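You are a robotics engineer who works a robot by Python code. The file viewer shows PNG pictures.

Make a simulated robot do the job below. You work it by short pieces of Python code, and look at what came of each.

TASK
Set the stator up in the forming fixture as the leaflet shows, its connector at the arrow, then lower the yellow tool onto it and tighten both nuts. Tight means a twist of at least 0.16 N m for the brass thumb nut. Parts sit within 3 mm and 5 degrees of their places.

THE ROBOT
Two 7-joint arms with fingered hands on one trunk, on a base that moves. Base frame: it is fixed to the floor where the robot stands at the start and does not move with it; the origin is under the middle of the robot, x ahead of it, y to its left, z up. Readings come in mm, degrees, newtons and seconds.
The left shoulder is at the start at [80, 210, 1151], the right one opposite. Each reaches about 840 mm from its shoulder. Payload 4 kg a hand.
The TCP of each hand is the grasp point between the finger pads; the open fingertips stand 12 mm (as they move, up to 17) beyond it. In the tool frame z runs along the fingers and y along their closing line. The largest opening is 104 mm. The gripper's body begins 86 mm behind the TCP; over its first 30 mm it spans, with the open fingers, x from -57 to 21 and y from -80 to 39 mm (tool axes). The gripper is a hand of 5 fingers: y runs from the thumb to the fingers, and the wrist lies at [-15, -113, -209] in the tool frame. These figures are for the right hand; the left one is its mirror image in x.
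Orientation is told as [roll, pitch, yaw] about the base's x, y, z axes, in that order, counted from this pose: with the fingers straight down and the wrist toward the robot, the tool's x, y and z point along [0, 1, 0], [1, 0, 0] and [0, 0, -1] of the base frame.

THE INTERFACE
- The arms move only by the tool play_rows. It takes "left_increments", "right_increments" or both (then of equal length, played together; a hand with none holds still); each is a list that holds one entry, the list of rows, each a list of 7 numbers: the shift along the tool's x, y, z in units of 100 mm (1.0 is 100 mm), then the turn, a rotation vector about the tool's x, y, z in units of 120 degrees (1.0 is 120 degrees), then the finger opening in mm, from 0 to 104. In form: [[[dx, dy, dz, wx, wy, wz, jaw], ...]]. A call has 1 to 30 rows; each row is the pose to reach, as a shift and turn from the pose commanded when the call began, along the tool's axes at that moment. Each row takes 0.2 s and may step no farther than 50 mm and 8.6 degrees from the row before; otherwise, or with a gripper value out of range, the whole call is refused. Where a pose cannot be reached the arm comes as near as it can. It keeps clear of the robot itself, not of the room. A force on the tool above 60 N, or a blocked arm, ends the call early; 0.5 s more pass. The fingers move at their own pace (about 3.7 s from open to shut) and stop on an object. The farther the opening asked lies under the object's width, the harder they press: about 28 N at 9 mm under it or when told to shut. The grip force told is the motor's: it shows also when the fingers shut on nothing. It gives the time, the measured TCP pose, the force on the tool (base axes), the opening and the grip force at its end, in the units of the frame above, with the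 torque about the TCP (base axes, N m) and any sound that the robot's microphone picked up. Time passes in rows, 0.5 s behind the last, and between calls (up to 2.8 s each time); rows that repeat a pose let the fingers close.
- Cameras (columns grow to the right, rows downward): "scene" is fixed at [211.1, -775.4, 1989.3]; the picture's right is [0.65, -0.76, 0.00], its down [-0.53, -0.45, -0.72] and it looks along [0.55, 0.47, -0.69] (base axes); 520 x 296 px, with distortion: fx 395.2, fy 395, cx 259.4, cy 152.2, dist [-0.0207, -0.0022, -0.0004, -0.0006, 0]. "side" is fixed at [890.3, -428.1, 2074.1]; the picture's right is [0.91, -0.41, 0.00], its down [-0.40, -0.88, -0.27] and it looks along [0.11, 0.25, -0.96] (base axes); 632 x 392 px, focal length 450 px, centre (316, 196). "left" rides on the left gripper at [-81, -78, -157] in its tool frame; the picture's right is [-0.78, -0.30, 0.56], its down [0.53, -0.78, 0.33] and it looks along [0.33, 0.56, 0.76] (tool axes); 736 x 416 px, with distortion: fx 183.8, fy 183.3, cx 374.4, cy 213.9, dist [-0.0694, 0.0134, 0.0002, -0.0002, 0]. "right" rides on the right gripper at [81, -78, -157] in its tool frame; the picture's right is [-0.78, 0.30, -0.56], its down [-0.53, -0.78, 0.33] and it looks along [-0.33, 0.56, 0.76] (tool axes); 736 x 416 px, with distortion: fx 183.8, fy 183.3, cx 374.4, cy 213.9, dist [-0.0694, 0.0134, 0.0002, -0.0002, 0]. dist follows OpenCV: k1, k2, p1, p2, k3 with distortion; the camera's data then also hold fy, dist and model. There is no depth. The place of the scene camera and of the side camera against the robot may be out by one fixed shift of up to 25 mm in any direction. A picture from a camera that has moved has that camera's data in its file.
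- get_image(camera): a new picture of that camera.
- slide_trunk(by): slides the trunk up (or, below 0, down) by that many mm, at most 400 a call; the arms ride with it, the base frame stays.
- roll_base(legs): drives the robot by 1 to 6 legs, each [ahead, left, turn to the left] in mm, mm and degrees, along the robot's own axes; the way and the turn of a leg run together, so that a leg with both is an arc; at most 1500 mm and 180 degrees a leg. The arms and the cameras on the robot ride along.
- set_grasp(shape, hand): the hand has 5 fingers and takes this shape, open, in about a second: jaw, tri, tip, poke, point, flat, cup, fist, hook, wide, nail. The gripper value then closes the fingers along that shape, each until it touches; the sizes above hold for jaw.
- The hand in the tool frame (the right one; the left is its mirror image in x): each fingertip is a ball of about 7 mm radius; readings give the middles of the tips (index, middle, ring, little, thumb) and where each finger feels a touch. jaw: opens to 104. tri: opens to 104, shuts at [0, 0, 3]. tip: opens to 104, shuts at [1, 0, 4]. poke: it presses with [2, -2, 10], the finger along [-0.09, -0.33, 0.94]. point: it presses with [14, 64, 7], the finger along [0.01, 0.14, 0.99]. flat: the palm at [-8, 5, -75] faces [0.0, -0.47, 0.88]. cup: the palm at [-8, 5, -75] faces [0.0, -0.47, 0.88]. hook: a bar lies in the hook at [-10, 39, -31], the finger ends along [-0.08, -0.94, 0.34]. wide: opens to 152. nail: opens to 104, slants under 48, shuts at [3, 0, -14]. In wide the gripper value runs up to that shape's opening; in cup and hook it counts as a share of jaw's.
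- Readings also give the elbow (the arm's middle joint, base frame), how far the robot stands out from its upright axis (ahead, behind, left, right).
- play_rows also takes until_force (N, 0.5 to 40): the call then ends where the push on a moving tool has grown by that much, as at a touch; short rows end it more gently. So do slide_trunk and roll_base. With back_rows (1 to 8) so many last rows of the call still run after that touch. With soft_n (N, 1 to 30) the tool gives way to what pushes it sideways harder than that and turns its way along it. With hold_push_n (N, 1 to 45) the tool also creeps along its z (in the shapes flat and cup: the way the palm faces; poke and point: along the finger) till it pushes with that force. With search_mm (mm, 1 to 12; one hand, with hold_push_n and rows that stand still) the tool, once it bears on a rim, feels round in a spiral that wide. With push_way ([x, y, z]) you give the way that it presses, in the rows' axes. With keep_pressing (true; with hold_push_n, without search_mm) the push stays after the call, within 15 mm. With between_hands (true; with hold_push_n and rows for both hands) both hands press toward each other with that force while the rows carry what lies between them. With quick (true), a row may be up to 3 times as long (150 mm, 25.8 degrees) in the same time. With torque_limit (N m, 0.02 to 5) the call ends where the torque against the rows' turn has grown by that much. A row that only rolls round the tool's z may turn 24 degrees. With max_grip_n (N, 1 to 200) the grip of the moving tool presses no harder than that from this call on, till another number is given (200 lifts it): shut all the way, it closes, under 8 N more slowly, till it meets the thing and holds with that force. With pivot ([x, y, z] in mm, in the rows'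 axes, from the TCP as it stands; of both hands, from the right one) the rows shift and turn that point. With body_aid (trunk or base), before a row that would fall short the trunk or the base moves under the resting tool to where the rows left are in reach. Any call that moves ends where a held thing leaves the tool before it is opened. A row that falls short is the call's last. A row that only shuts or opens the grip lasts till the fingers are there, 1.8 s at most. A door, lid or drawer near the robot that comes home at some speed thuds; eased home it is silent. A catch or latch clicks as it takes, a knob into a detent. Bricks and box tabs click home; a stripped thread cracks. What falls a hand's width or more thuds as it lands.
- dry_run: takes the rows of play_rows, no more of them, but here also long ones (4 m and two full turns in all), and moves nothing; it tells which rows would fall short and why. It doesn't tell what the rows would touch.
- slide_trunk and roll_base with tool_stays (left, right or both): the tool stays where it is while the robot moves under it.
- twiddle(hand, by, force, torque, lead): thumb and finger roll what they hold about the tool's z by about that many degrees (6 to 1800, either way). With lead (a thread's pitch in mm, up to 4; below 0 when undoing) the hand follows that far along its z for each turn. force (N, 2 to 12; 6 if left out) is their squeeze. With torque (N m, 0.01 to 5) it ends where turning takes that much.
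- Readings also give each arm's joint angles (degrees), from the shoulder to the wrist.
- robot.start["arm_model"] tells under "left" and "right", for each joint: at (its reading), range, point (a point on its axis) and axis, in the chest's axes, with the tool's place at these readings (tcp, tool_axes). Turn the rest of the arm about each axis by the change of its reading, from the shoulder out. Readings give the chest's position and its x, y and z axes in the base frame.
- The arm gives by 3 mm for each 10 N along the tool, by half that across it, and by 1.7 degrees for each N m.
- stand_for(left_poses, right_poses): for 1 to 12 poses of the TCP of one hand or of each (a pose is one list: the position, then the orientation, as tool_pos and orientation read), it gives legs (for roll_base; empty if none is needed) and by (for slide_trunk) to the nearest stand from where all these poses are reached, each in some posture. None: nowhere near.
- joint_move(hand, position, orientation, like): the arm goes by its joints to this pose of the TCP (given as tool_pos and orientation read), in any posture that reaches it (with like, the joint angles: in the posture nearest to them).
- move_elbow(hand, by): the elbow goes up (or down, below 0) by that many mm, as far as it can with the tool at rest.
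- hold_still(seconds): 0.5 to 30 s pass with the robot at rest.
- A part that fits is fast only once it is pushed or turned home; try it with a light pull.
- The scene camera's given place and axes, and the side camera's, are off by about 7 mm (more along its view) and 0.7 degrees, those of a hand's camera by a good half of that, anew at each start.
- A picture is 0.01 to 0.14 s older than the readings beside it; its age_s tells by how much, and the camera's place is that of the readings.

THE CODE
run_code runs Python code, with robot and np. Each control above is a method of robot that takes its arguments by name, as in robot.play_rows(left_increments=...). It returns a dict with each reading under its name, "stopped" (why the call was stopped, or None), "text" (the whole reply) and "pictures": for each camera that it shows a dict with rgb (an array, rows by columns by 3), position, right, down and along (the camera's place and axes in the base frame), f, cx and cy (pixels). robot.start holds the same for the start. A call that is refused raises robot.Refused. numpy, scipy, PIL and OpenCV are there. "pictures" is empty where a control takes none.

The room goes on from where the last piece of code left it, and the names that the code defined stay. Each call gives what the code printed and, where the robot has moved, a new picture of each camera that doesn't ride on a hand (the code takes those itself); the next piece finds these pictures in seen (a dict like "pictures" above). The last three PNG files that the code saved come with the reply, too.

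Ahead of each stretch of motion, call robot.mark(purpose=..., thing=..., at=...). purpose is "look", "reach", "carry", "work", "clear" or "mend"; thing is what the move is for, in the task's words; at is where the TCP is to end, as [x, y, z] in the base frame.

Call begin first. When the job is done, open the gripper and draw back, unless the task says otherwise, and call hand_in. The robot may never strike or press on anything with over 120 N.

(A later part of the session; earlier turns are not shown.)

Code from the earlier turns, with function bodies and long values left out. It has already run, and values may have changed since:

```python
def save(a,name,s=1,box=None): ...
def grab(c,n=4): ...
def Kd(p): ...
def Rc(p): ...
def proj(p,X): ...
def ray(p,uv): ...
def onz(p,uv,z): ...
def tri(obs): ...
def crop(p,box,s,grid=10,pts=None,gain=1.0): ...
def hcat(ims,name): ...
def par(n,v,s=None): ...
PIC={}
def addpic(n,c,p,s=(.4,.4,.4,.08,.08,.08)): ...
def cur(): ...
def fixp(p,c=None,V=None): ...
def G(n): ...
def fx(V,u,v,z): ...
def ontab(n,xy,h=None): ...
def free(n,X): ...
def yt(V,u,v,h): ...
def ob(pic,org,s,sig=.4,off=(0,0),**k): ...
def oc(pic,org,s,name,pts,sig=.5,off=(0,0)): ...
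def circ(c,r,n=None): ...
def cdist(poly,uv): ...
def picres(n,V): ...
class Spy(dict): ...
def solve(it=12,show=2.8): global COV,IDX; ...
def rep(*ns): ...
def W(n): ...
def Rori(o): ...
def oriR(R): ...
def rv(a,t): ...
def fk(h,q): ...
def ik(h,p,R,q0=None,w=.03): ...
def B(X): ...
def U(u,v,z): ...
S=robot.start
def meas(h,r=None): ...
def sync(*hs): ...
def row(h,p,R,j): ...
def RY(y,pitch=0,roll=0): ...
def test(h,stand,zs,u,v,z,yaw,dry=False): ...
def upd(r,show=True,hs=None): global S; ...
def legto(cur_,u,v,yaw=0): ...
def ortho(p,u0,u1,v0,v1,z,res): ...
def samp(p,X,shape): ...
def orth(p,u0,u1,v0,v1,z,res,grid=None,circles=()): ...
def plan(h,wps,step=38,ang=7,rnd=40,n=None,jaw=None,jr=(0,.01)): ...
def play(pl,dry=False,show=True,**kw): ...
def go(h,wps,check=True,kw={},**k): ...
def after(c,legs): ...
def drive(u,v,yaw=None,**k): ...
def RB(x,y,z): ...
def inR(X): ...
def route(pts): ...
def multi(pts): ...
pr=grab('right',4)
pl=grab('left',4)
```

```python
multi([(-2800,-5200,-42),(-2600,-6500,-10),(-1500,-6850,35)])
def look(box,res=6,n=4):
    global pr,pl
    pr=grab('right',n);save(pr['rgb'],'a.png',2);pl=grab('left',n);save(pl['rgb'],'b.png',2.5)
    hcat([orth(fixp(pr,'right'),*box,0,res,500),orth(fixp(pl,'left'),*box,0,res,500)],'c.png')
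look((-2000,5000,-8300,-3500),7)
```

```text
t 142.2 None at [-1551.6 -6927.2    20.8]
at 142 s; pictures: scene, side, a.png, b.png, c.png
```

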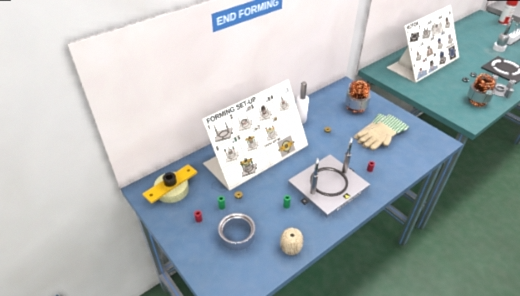

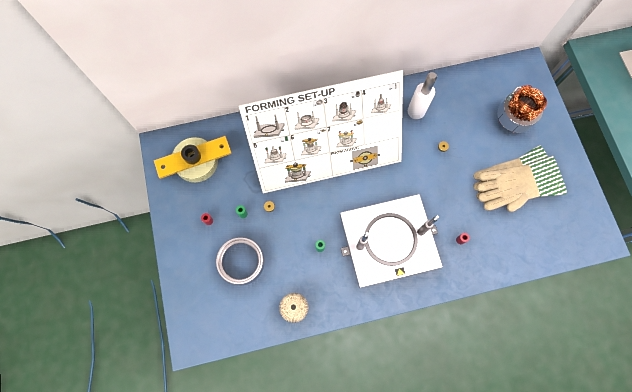

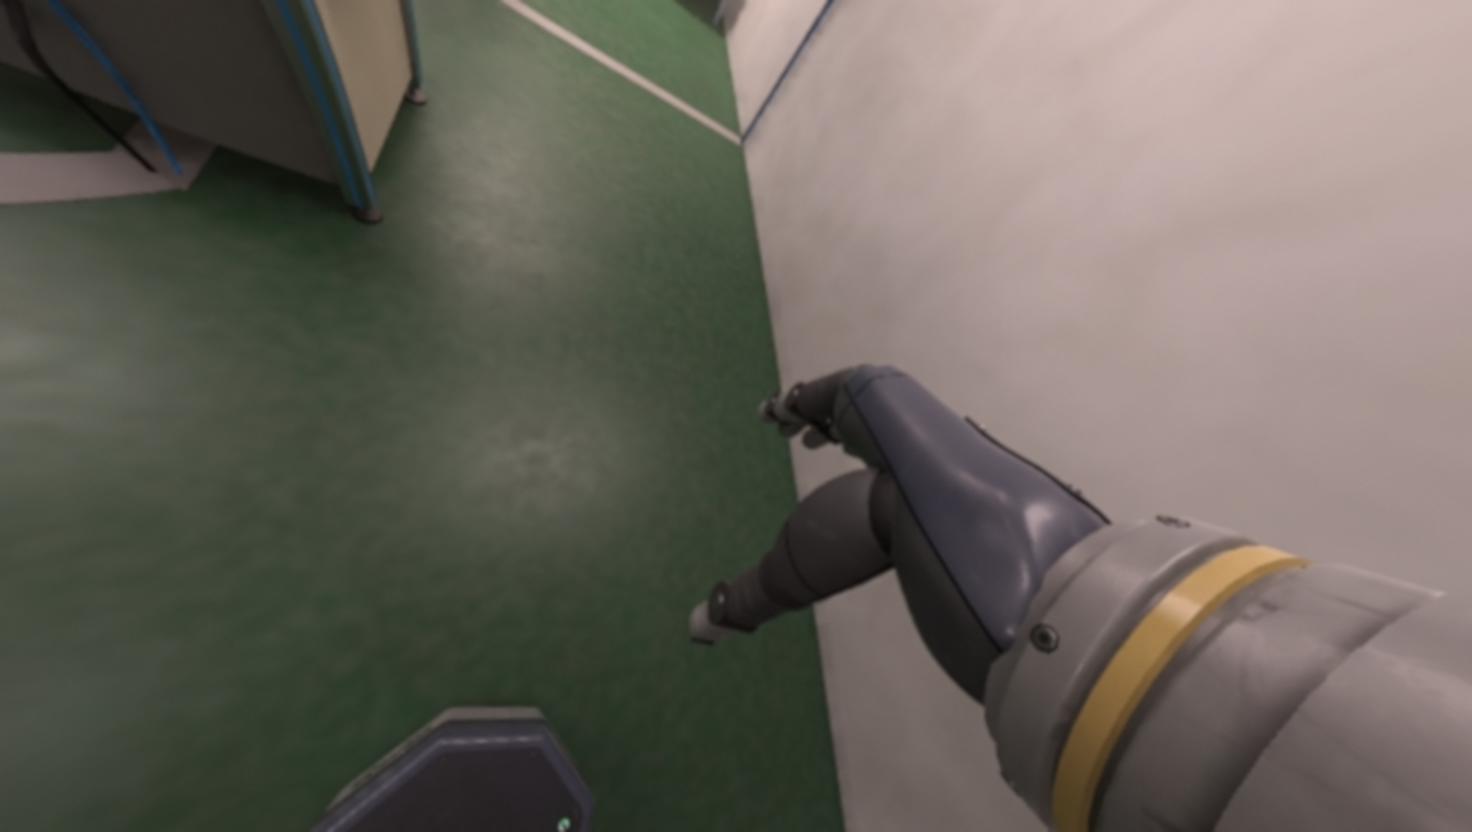

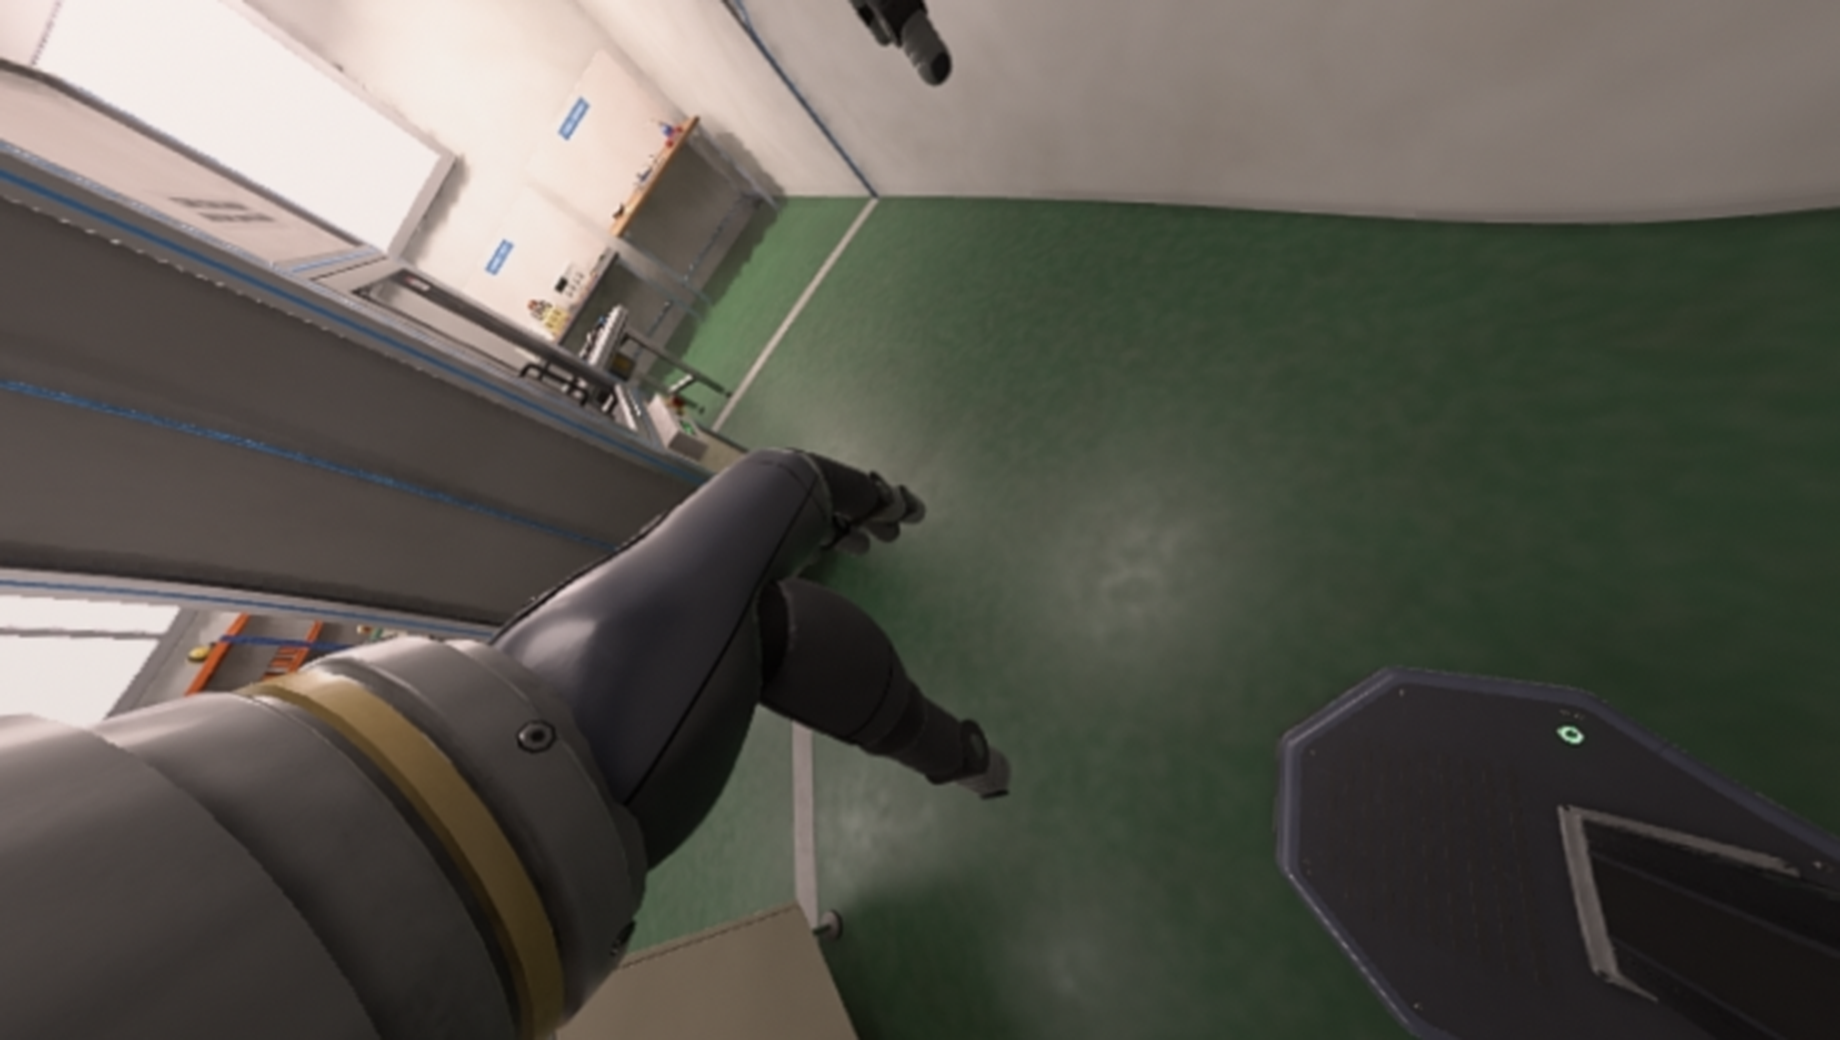

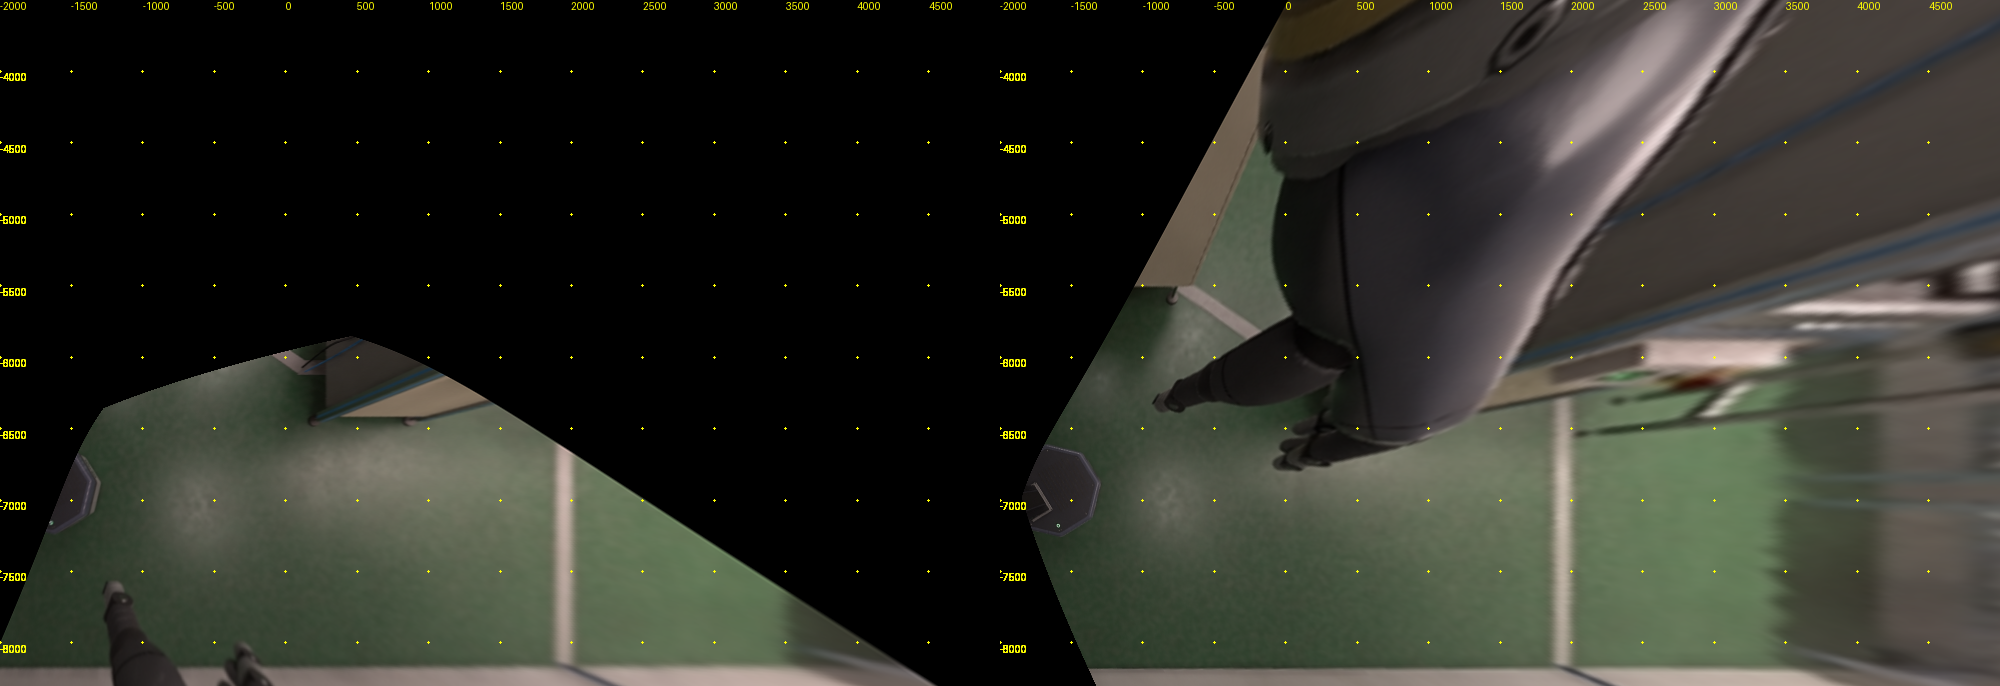

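```python
hd=S['robot x, y, heading'][2]
pl_={'left':plan('left',[(RB(450,170,1100),Rori([0,0,hd]))],n=14),'right':plan('right',[(RB(450,-190,1100),Rori([0,0,hd]))],n=14)}
if play(pl_,dry=True): play(pl_)
print(S['stands out'])
route([(-330,-6600,90)])
look((-2000,2000,-7000,-2500),5)
```

```text
dry 14 every row is in reach
t 146.1 stopped: None base [-1643.7, -6818.4, 20.8] chest [-1639.4, -6818.4, 1329.2]
  left B [-1259.6 -6547.8  1100.1] ori [  0.    0.  -58.4] F [-0.4, -0.6, -0.1] T [-0.03, 0.0, -0.01] open 103.7 grip 0.1 q [-25.5, 25.8, 22.7, 123.0, -11.0, -109.0, -5.6]
  right B [-1070.  -6855.2  1098.8] ori [  0.   -0.1 -58.5] F [0.0, 0.0, -0.3] T [0.02, -0.03, 0.01] open 103.6 grip 0.1 q [60.3, 75.1, -86.8, 122.4, 46.7, -81.7, 60.1]
   left joints allow a turn about the tool's z of [220.0, -200.0]
   right joints allow a turn about the tool's z of [110.0, -220.0]
   stops so far 16
[526.0, 270.0, 295.0, 543.0]
leg [ 921.1 -947.    58.4] t 157.3 stopped in leg 1: the robot was blocked (the scanner: something stands in an arm's way); the commanded pose is now the measured one at [ -349.5 -6599.1    78.1] [-399.3, -6721.3, 1329.4]
at 157 s; pictures: scene, side, a.png, b.png, c.png
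```

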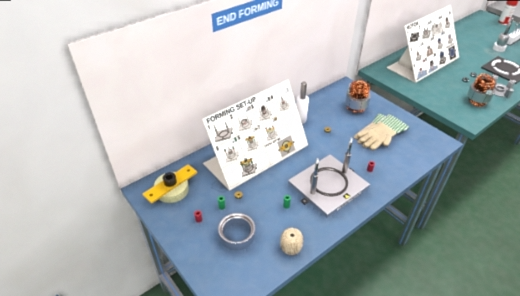

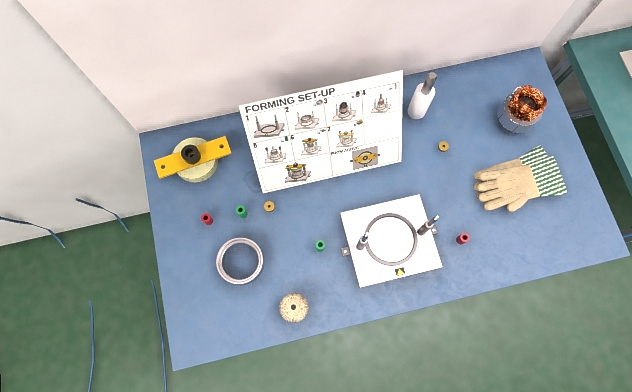

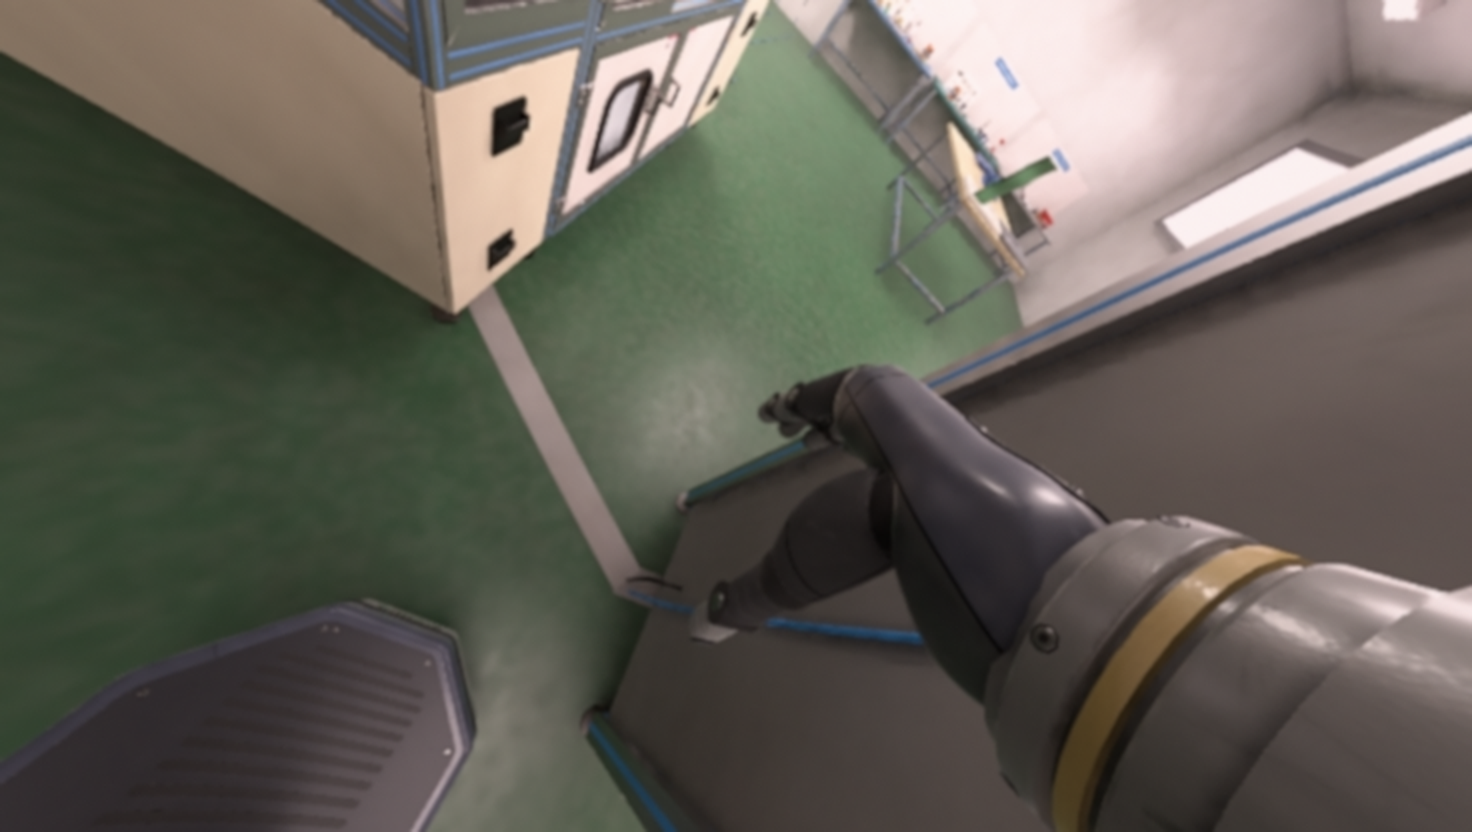

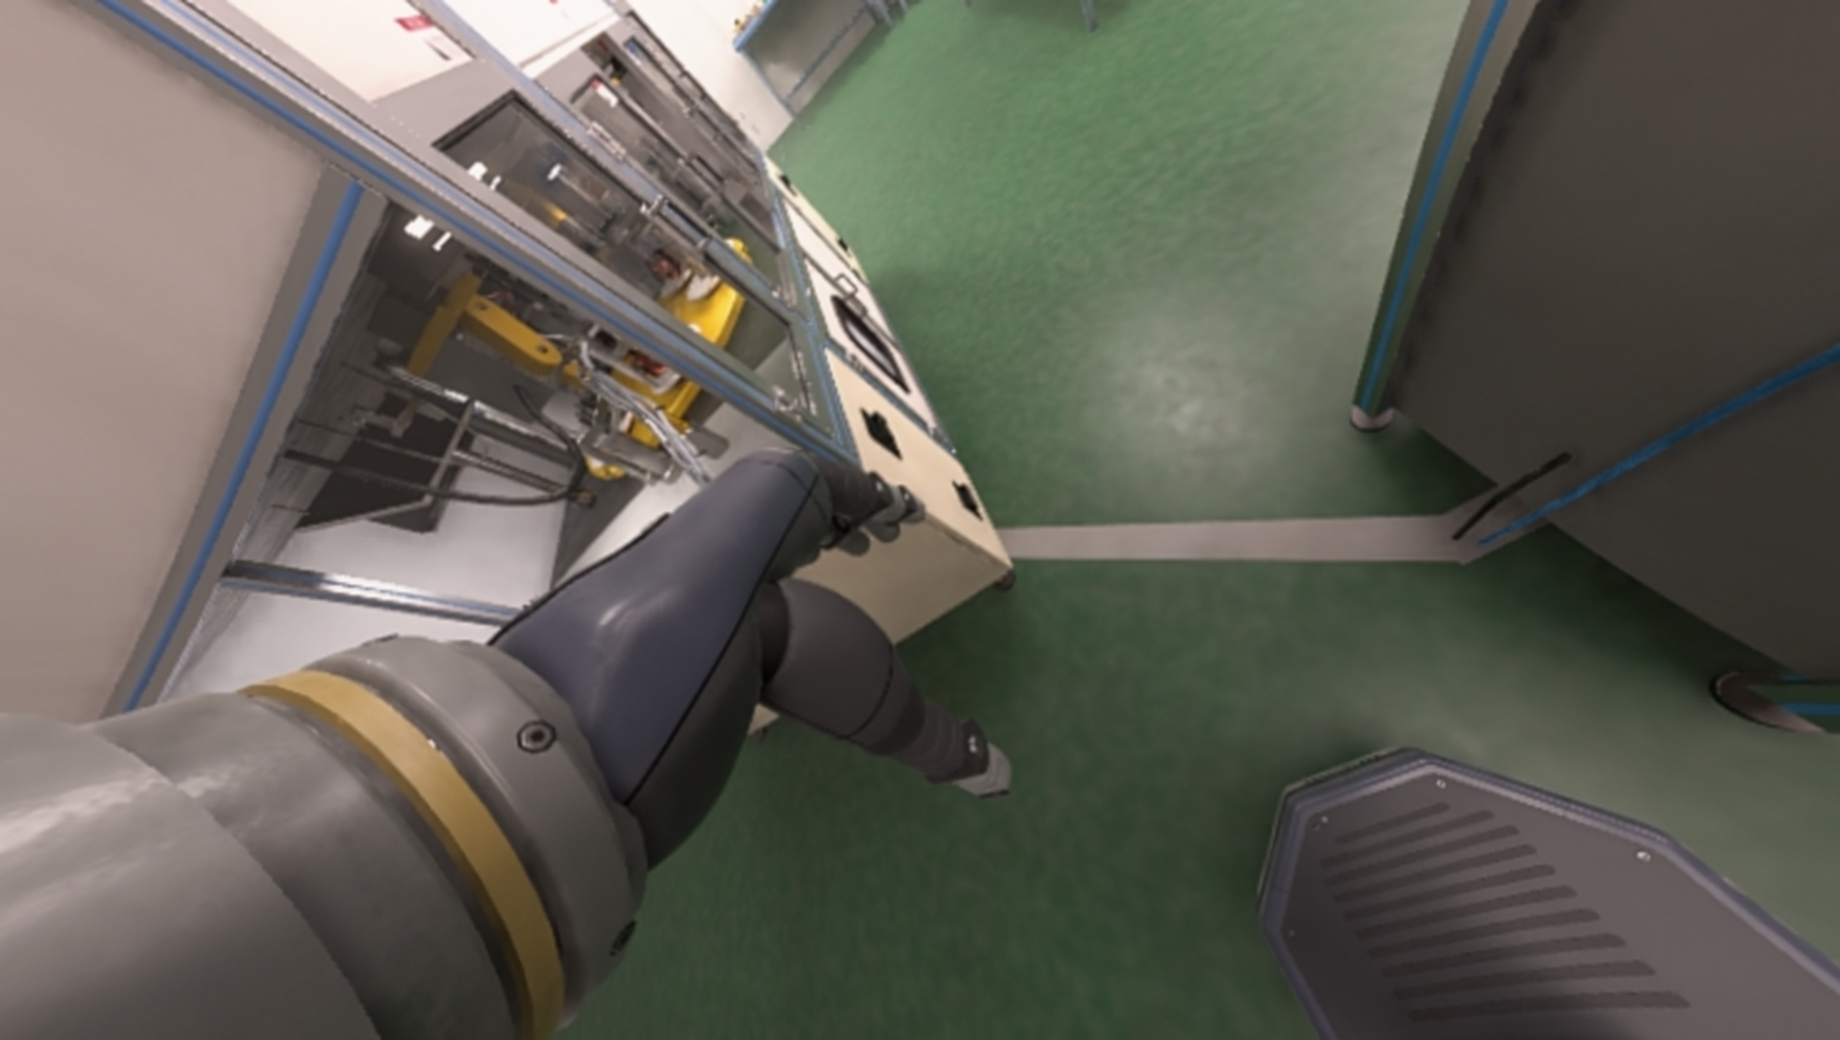

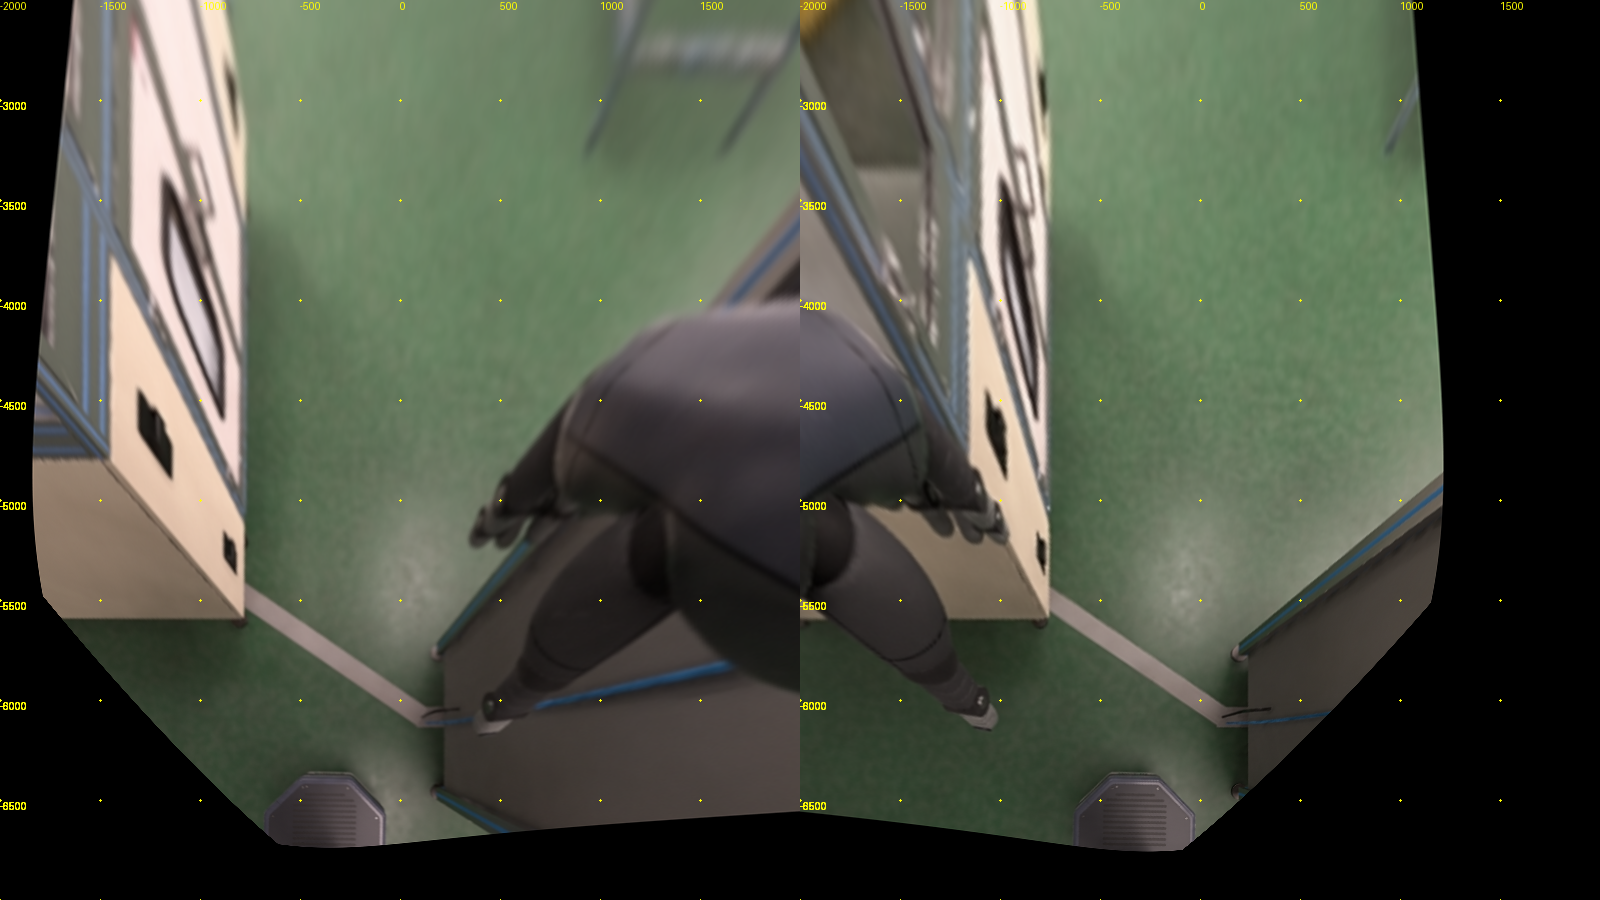

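```python
print(inR(S['right_elbow']))
upd(robot.move_elbow(hand='right',by=-185));sync();print(inR(S['right_elbow']),S['stands out'])
if S['stands out'][3]<380:
    route([(-310,-5300,90)])
```

```text
[ 204.1 -468.4 1252.9]
t 159.0 stopped: None base [-401.5, -6721.1, 78.1] chest [-400.6, -6722.0, 1329.3]
  left B [ -511.  -6153.6  1100.7] ori [-0.2  0.  -0.9] F [-0.7, 1.0, 0.7] T [-0.02, -0.03, 0.01] open 103.7 grip 0.1 q [-25.4, 25.9, 22.7, 123.1, -11.1, -109.1, -5.7]
  right B [ -151.1 -6155.6  1100.3] ori [ 0.2  0.  -1.1] F [0.2, -0.5, -0.7] T [0.01, 0.07, 0.04] open 103.6 grip 0.1 q [37.1, 32.2, -44.6, 122.5, 16.5, -107.1, 20.8]
   stops so far 17
[ 184.6 -312.6 1068.9] [525.0, 270.0, 296.0, 373.0]
leg [1299.5  -26.9    1.1] t 166.8 None at [ -343.5 -5296.3    82. ] [-151.1, -5437.9, 1330.0]
at 167 s; pictures: scene, side
```

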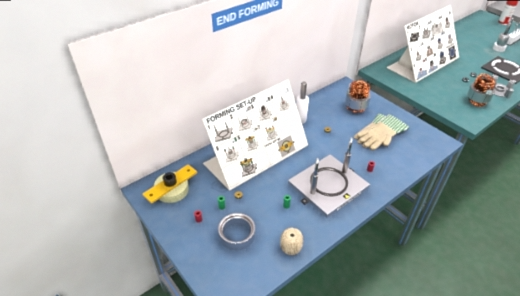

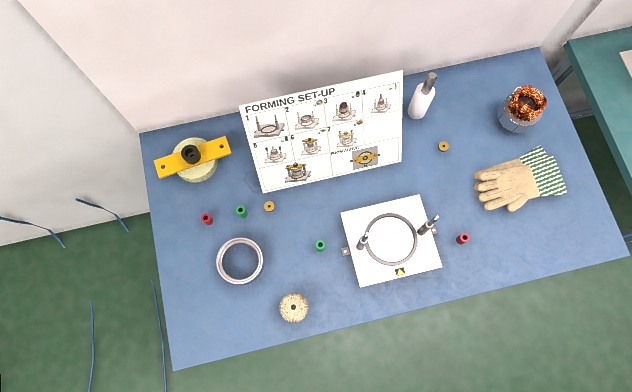

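```python
robot.mark(purpose='reach',thing='support ring',at=[770,-187,825])
r=multi([(-50,-3900,90),(50,-2500,90)])
if not r['stopped']: multi([(80,-1500,90),(80,-700,90)])
for c in('left','right'): addpic(c+'2',c,grab(c),s=(1.5,1.5,1.5,.12,.12,.12))
save(PIC['left2'][1]['rgb'],'a.png',2.5);save(PIC['right2'][1]['rgb'],'b.png',2.5)
```

```text
t 182.8 None at [   69.7 -2496.9    81.2]
t 193.5 None at [ 127.8 -720.9   77.8]
at 193 s; pictures: scene, side, a.png, b.png
```

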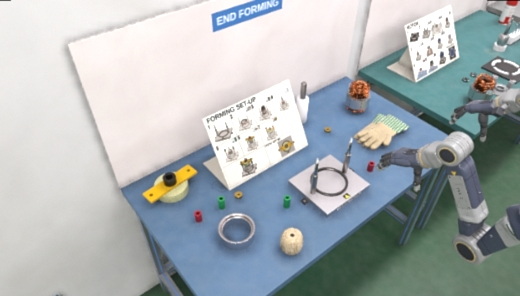

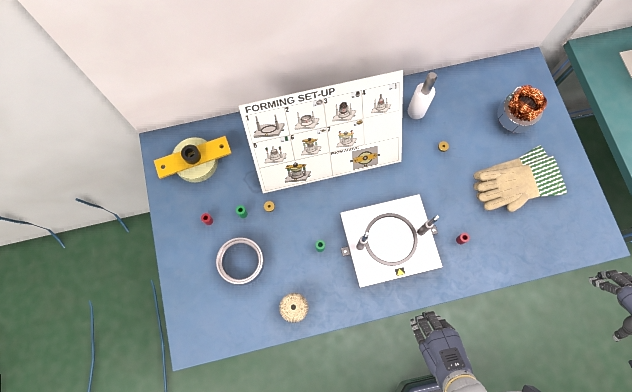

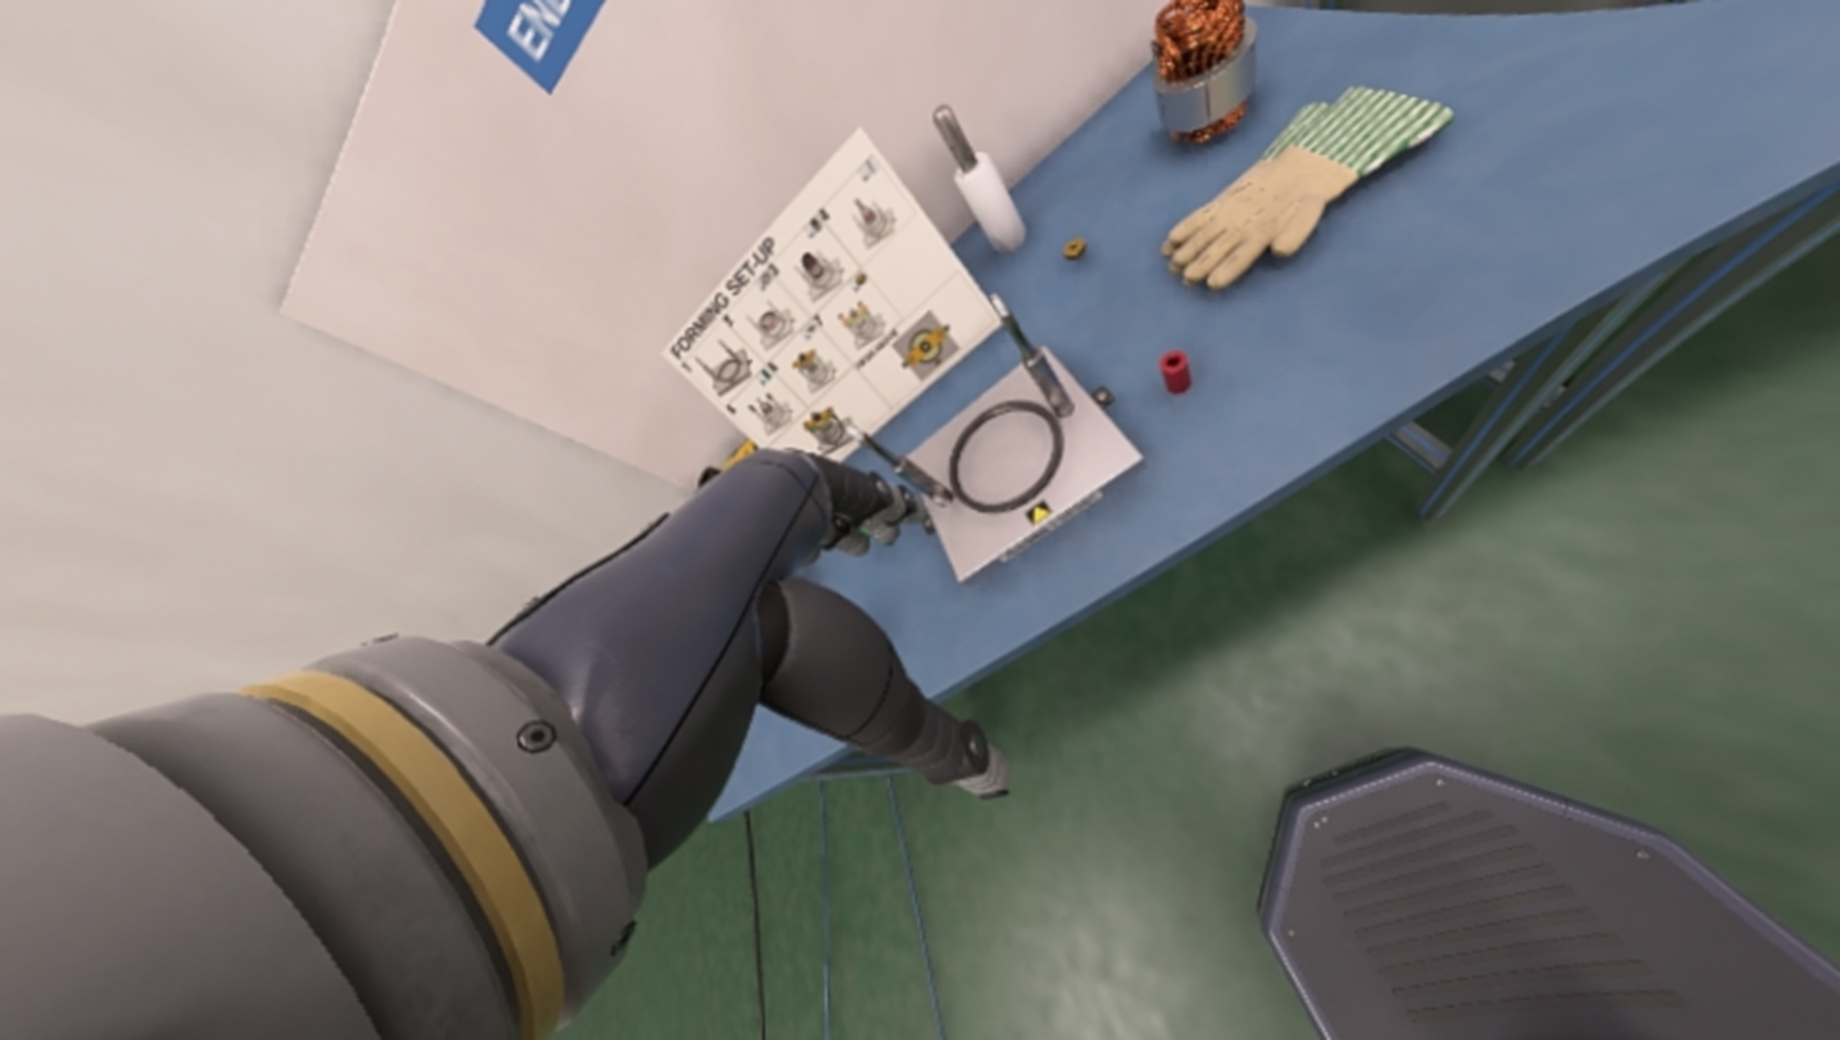

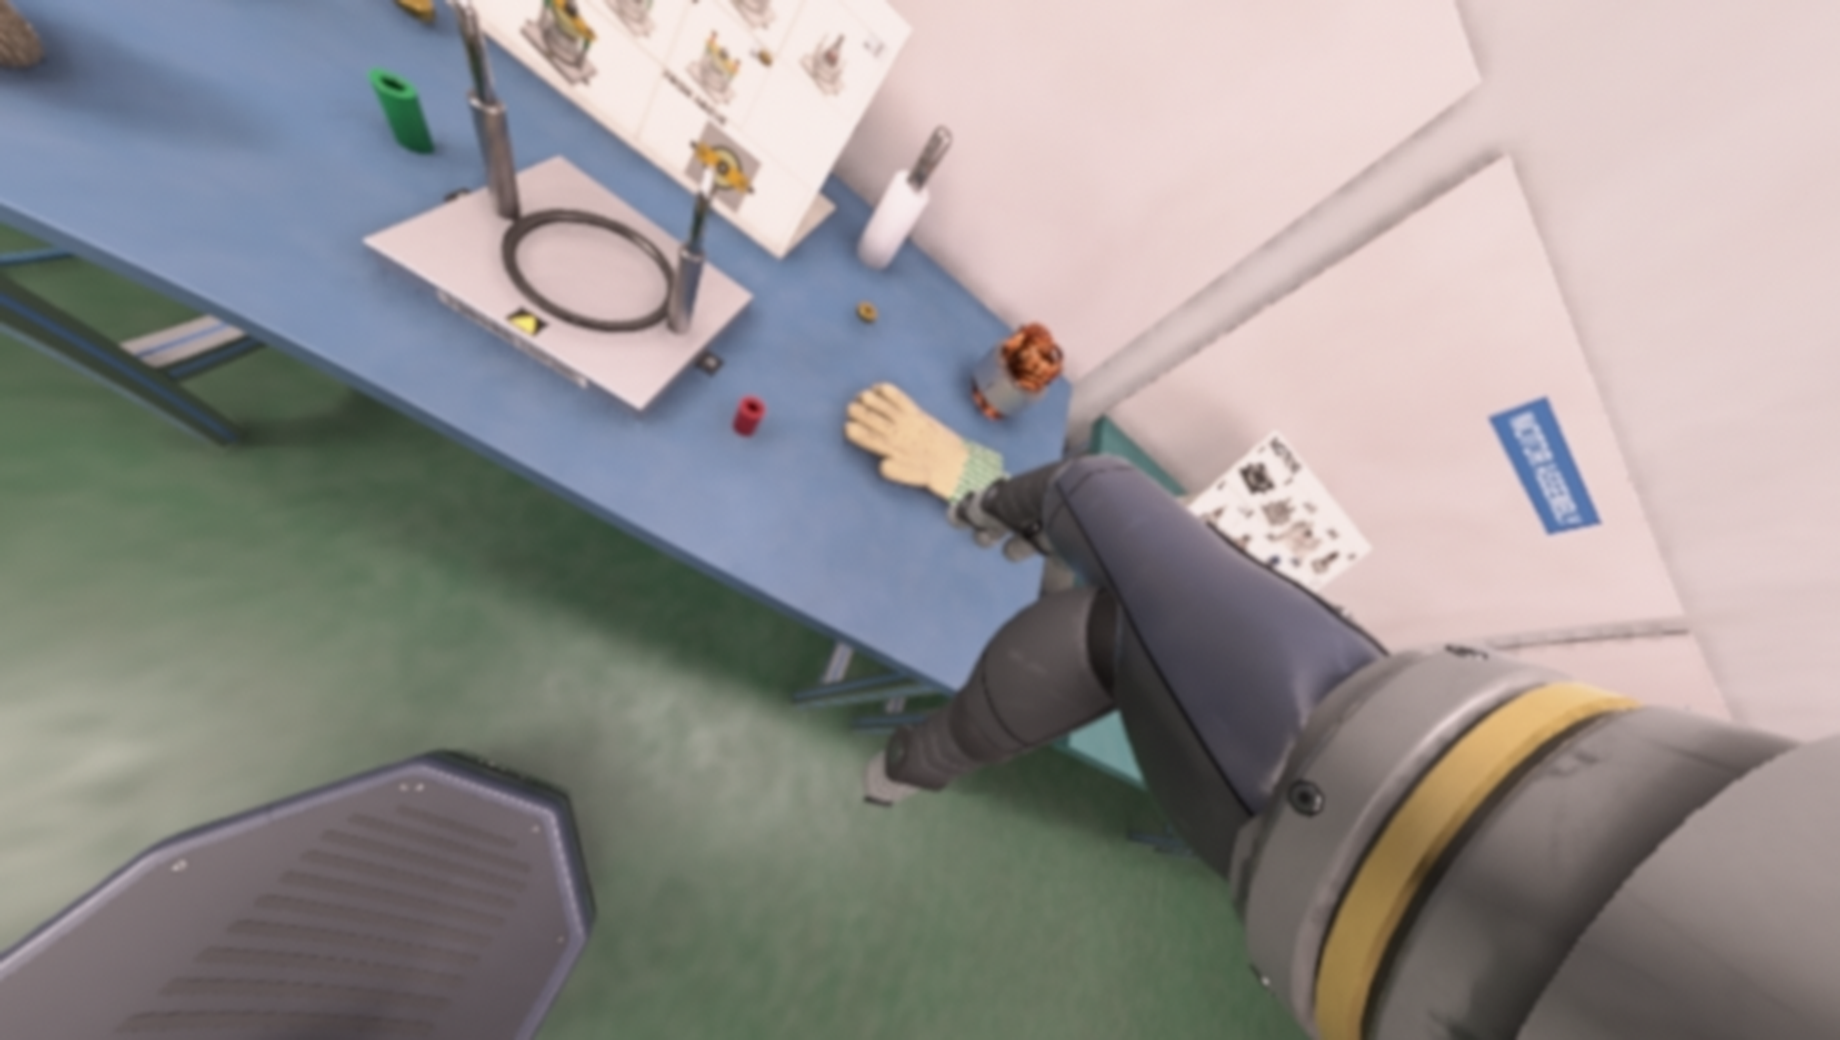

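```python
ob('left2',(0,0),2.5,.6,plFL=(961,582),plFR=(1144,457),arrow=(1039,513),r2=(1174,359),nut2=(1074,246),postL=(846,421),postR=(995,296),lfTL=(661,353),lfTR=(860,126),mand=(942,112),tabFL=(708,818))
ob('right2',(0,0),2.5,.6,plFL=(362,240),plFR=(640,409),plBR=(753,296),plBL=(560,155),arrow=(527,321),r2=(753,406),nut2=(868,311),g2=(393,84),postR=(711,168),lfTR=(913,29),lfBR=(781,258),mand=(943,133))
drive(100,-370,0)
upd(S)
for c in('left','right'): addpic(c+'3',c,grab(c,8),s=(.7,.7,.7,.12,.12,.12))
save(PIC['left3'][1]['rgb'],'a.png',2.5);save(PIC['right3'][1]['rgb'],'b.png',2.5)
solve();rep()
```

```text
leg [350.6  32.1   1.4] t 196.5 None at [ 100.3 -364.5   78.7] [1209.3, -676.0, 1328.7]
t 196.5 stopped: None base [1207.5, -680.9, 78.7] chest [1209.3, -676.0, 1328.7]
  left B [ -65.6   84.2 1100.6] ori [-0.2  0.1 -0.5] F [0.3, -1.0, 0.7] T [0.01, 0.04, 0.02] open 103.7 grip 0.1 q [-25.4, 26.0, 22.7, 123.0, -11.1, -109.1, -5.7]
  right B [ 296.1   86.6 1100.4] ori [-0.1 -0.1 -0.5] F [-0.3, -0.3, 0.9] T [0.0, 0.02, 0.02] open 103.6 grip 0.1 q [37.2, 32.3, -44.8, 122.4, 16.5, -107.1, 21.0]
   stops so far 17
rms 0.68
 off left0 ringtop [ 0.1  0.2 -0.4  0.  -0.1 -1.5]
cam_scene [-3.9, 1.22, 5.01, -0.03, -0.21, -0.31] +- [5.2, 5.4, 7.1, 0.2, 0.2, 0.1]
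cam_side [1.83, 2.54, -1.48, 0.44, -0.07, 0.16] +- [5.1, 5.3, 6.9, 0.2, 0.2, 0.2]
cam_left [0.66, 0.29, -2.64, -0.1, 0.15, 0.03] +- [2.2, 1.9, 2.9, 0.1, 0.1, 0.1]
cam_right [-0.9, -0.62, -1.71, 0.45, -0.27, -0.24] +- [2.3, 2.3, 2.9, 0.1, 0.1, 0.2]
shift [-4.76, 0.37, -6.66] +- [5.9, 6.0, 7.0]
fix [1171.94, -300.92, -10.72] +- [1.4, 1.6, 0.2]
T [802.55] +- [3.2]
zP [824.08] +- [3.0]
ab [118.46, 108.41] +- [0.5, 0.4]
d [88.42] +- [0.4]
zS [925.76] +- [3.0]
zT [1007.49] +- [2.9]
arv [-92.28] +- [0.6]
hG [48.89] +- [1.2]
hN [12.78] +- [1.3]
hR [38.16] +- [1.2]
p_tabFL [494.56, -373.09] +- [2.6, 2.4]
p_tabBL [626.5, 309.72] +- [2.6, 2.9]
p_tabBR [1902.11, 65.06] +- [4.5, 3.6]
p_tabFR [1769.2, -617.42] +- [4.0, 3.5]
p_nut1 [899.75, -69.23] +- [1.4, 1.3]
p_nut2 [1446.85, -113.27] +- [2.1, 2.0]
p_g1 [821.8, -56.42] +- [1.5, 1.3]
p_g2 [984.14, -237.69] +- [1.5, 1.5]
p_r1 [724.58, -33.96] +- [1.6, 1.4]
p_r2 [1357.83, -381.63] +- [1.9, 2.0]
p_twine [852.15, -359.56, 873.84] +- [2.1, 2.0, 3.1]
p_lfTL [926.85, 125.7, 1066.91] +- [1.9, 1.7, 3.3]
p_lfTR [1341.04, 47.68, 1066.45] +- [1.8, 2.1, 3.2]
p_lfBL [899.26, -22.4, 805.43] +- [2.2, 1.4, 3.6]
p_lfBR [1313.0, -102.99, 806.96] +- [2.0, 2.2, 3.8]
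p_mand [1428.42, 25.99, 1011.93] +- [2.1, 2.7, 3.4]
yt [754.45, 150.95, -3.23] +- [1.6, 1.4, 0.2]
yab [109.24, 29.49] +- [0.5, 0.3]
yh [44.33] +- [1.4]
yk [74.94] +- [1.9]
ring [767.33, -185.23] +- [1.6, 1.5]
hRing [41.77] +- [1.3]
rRing [64.06] +- [0.4]
at 197 s; pictures: scene, side, a.png, b.png
```

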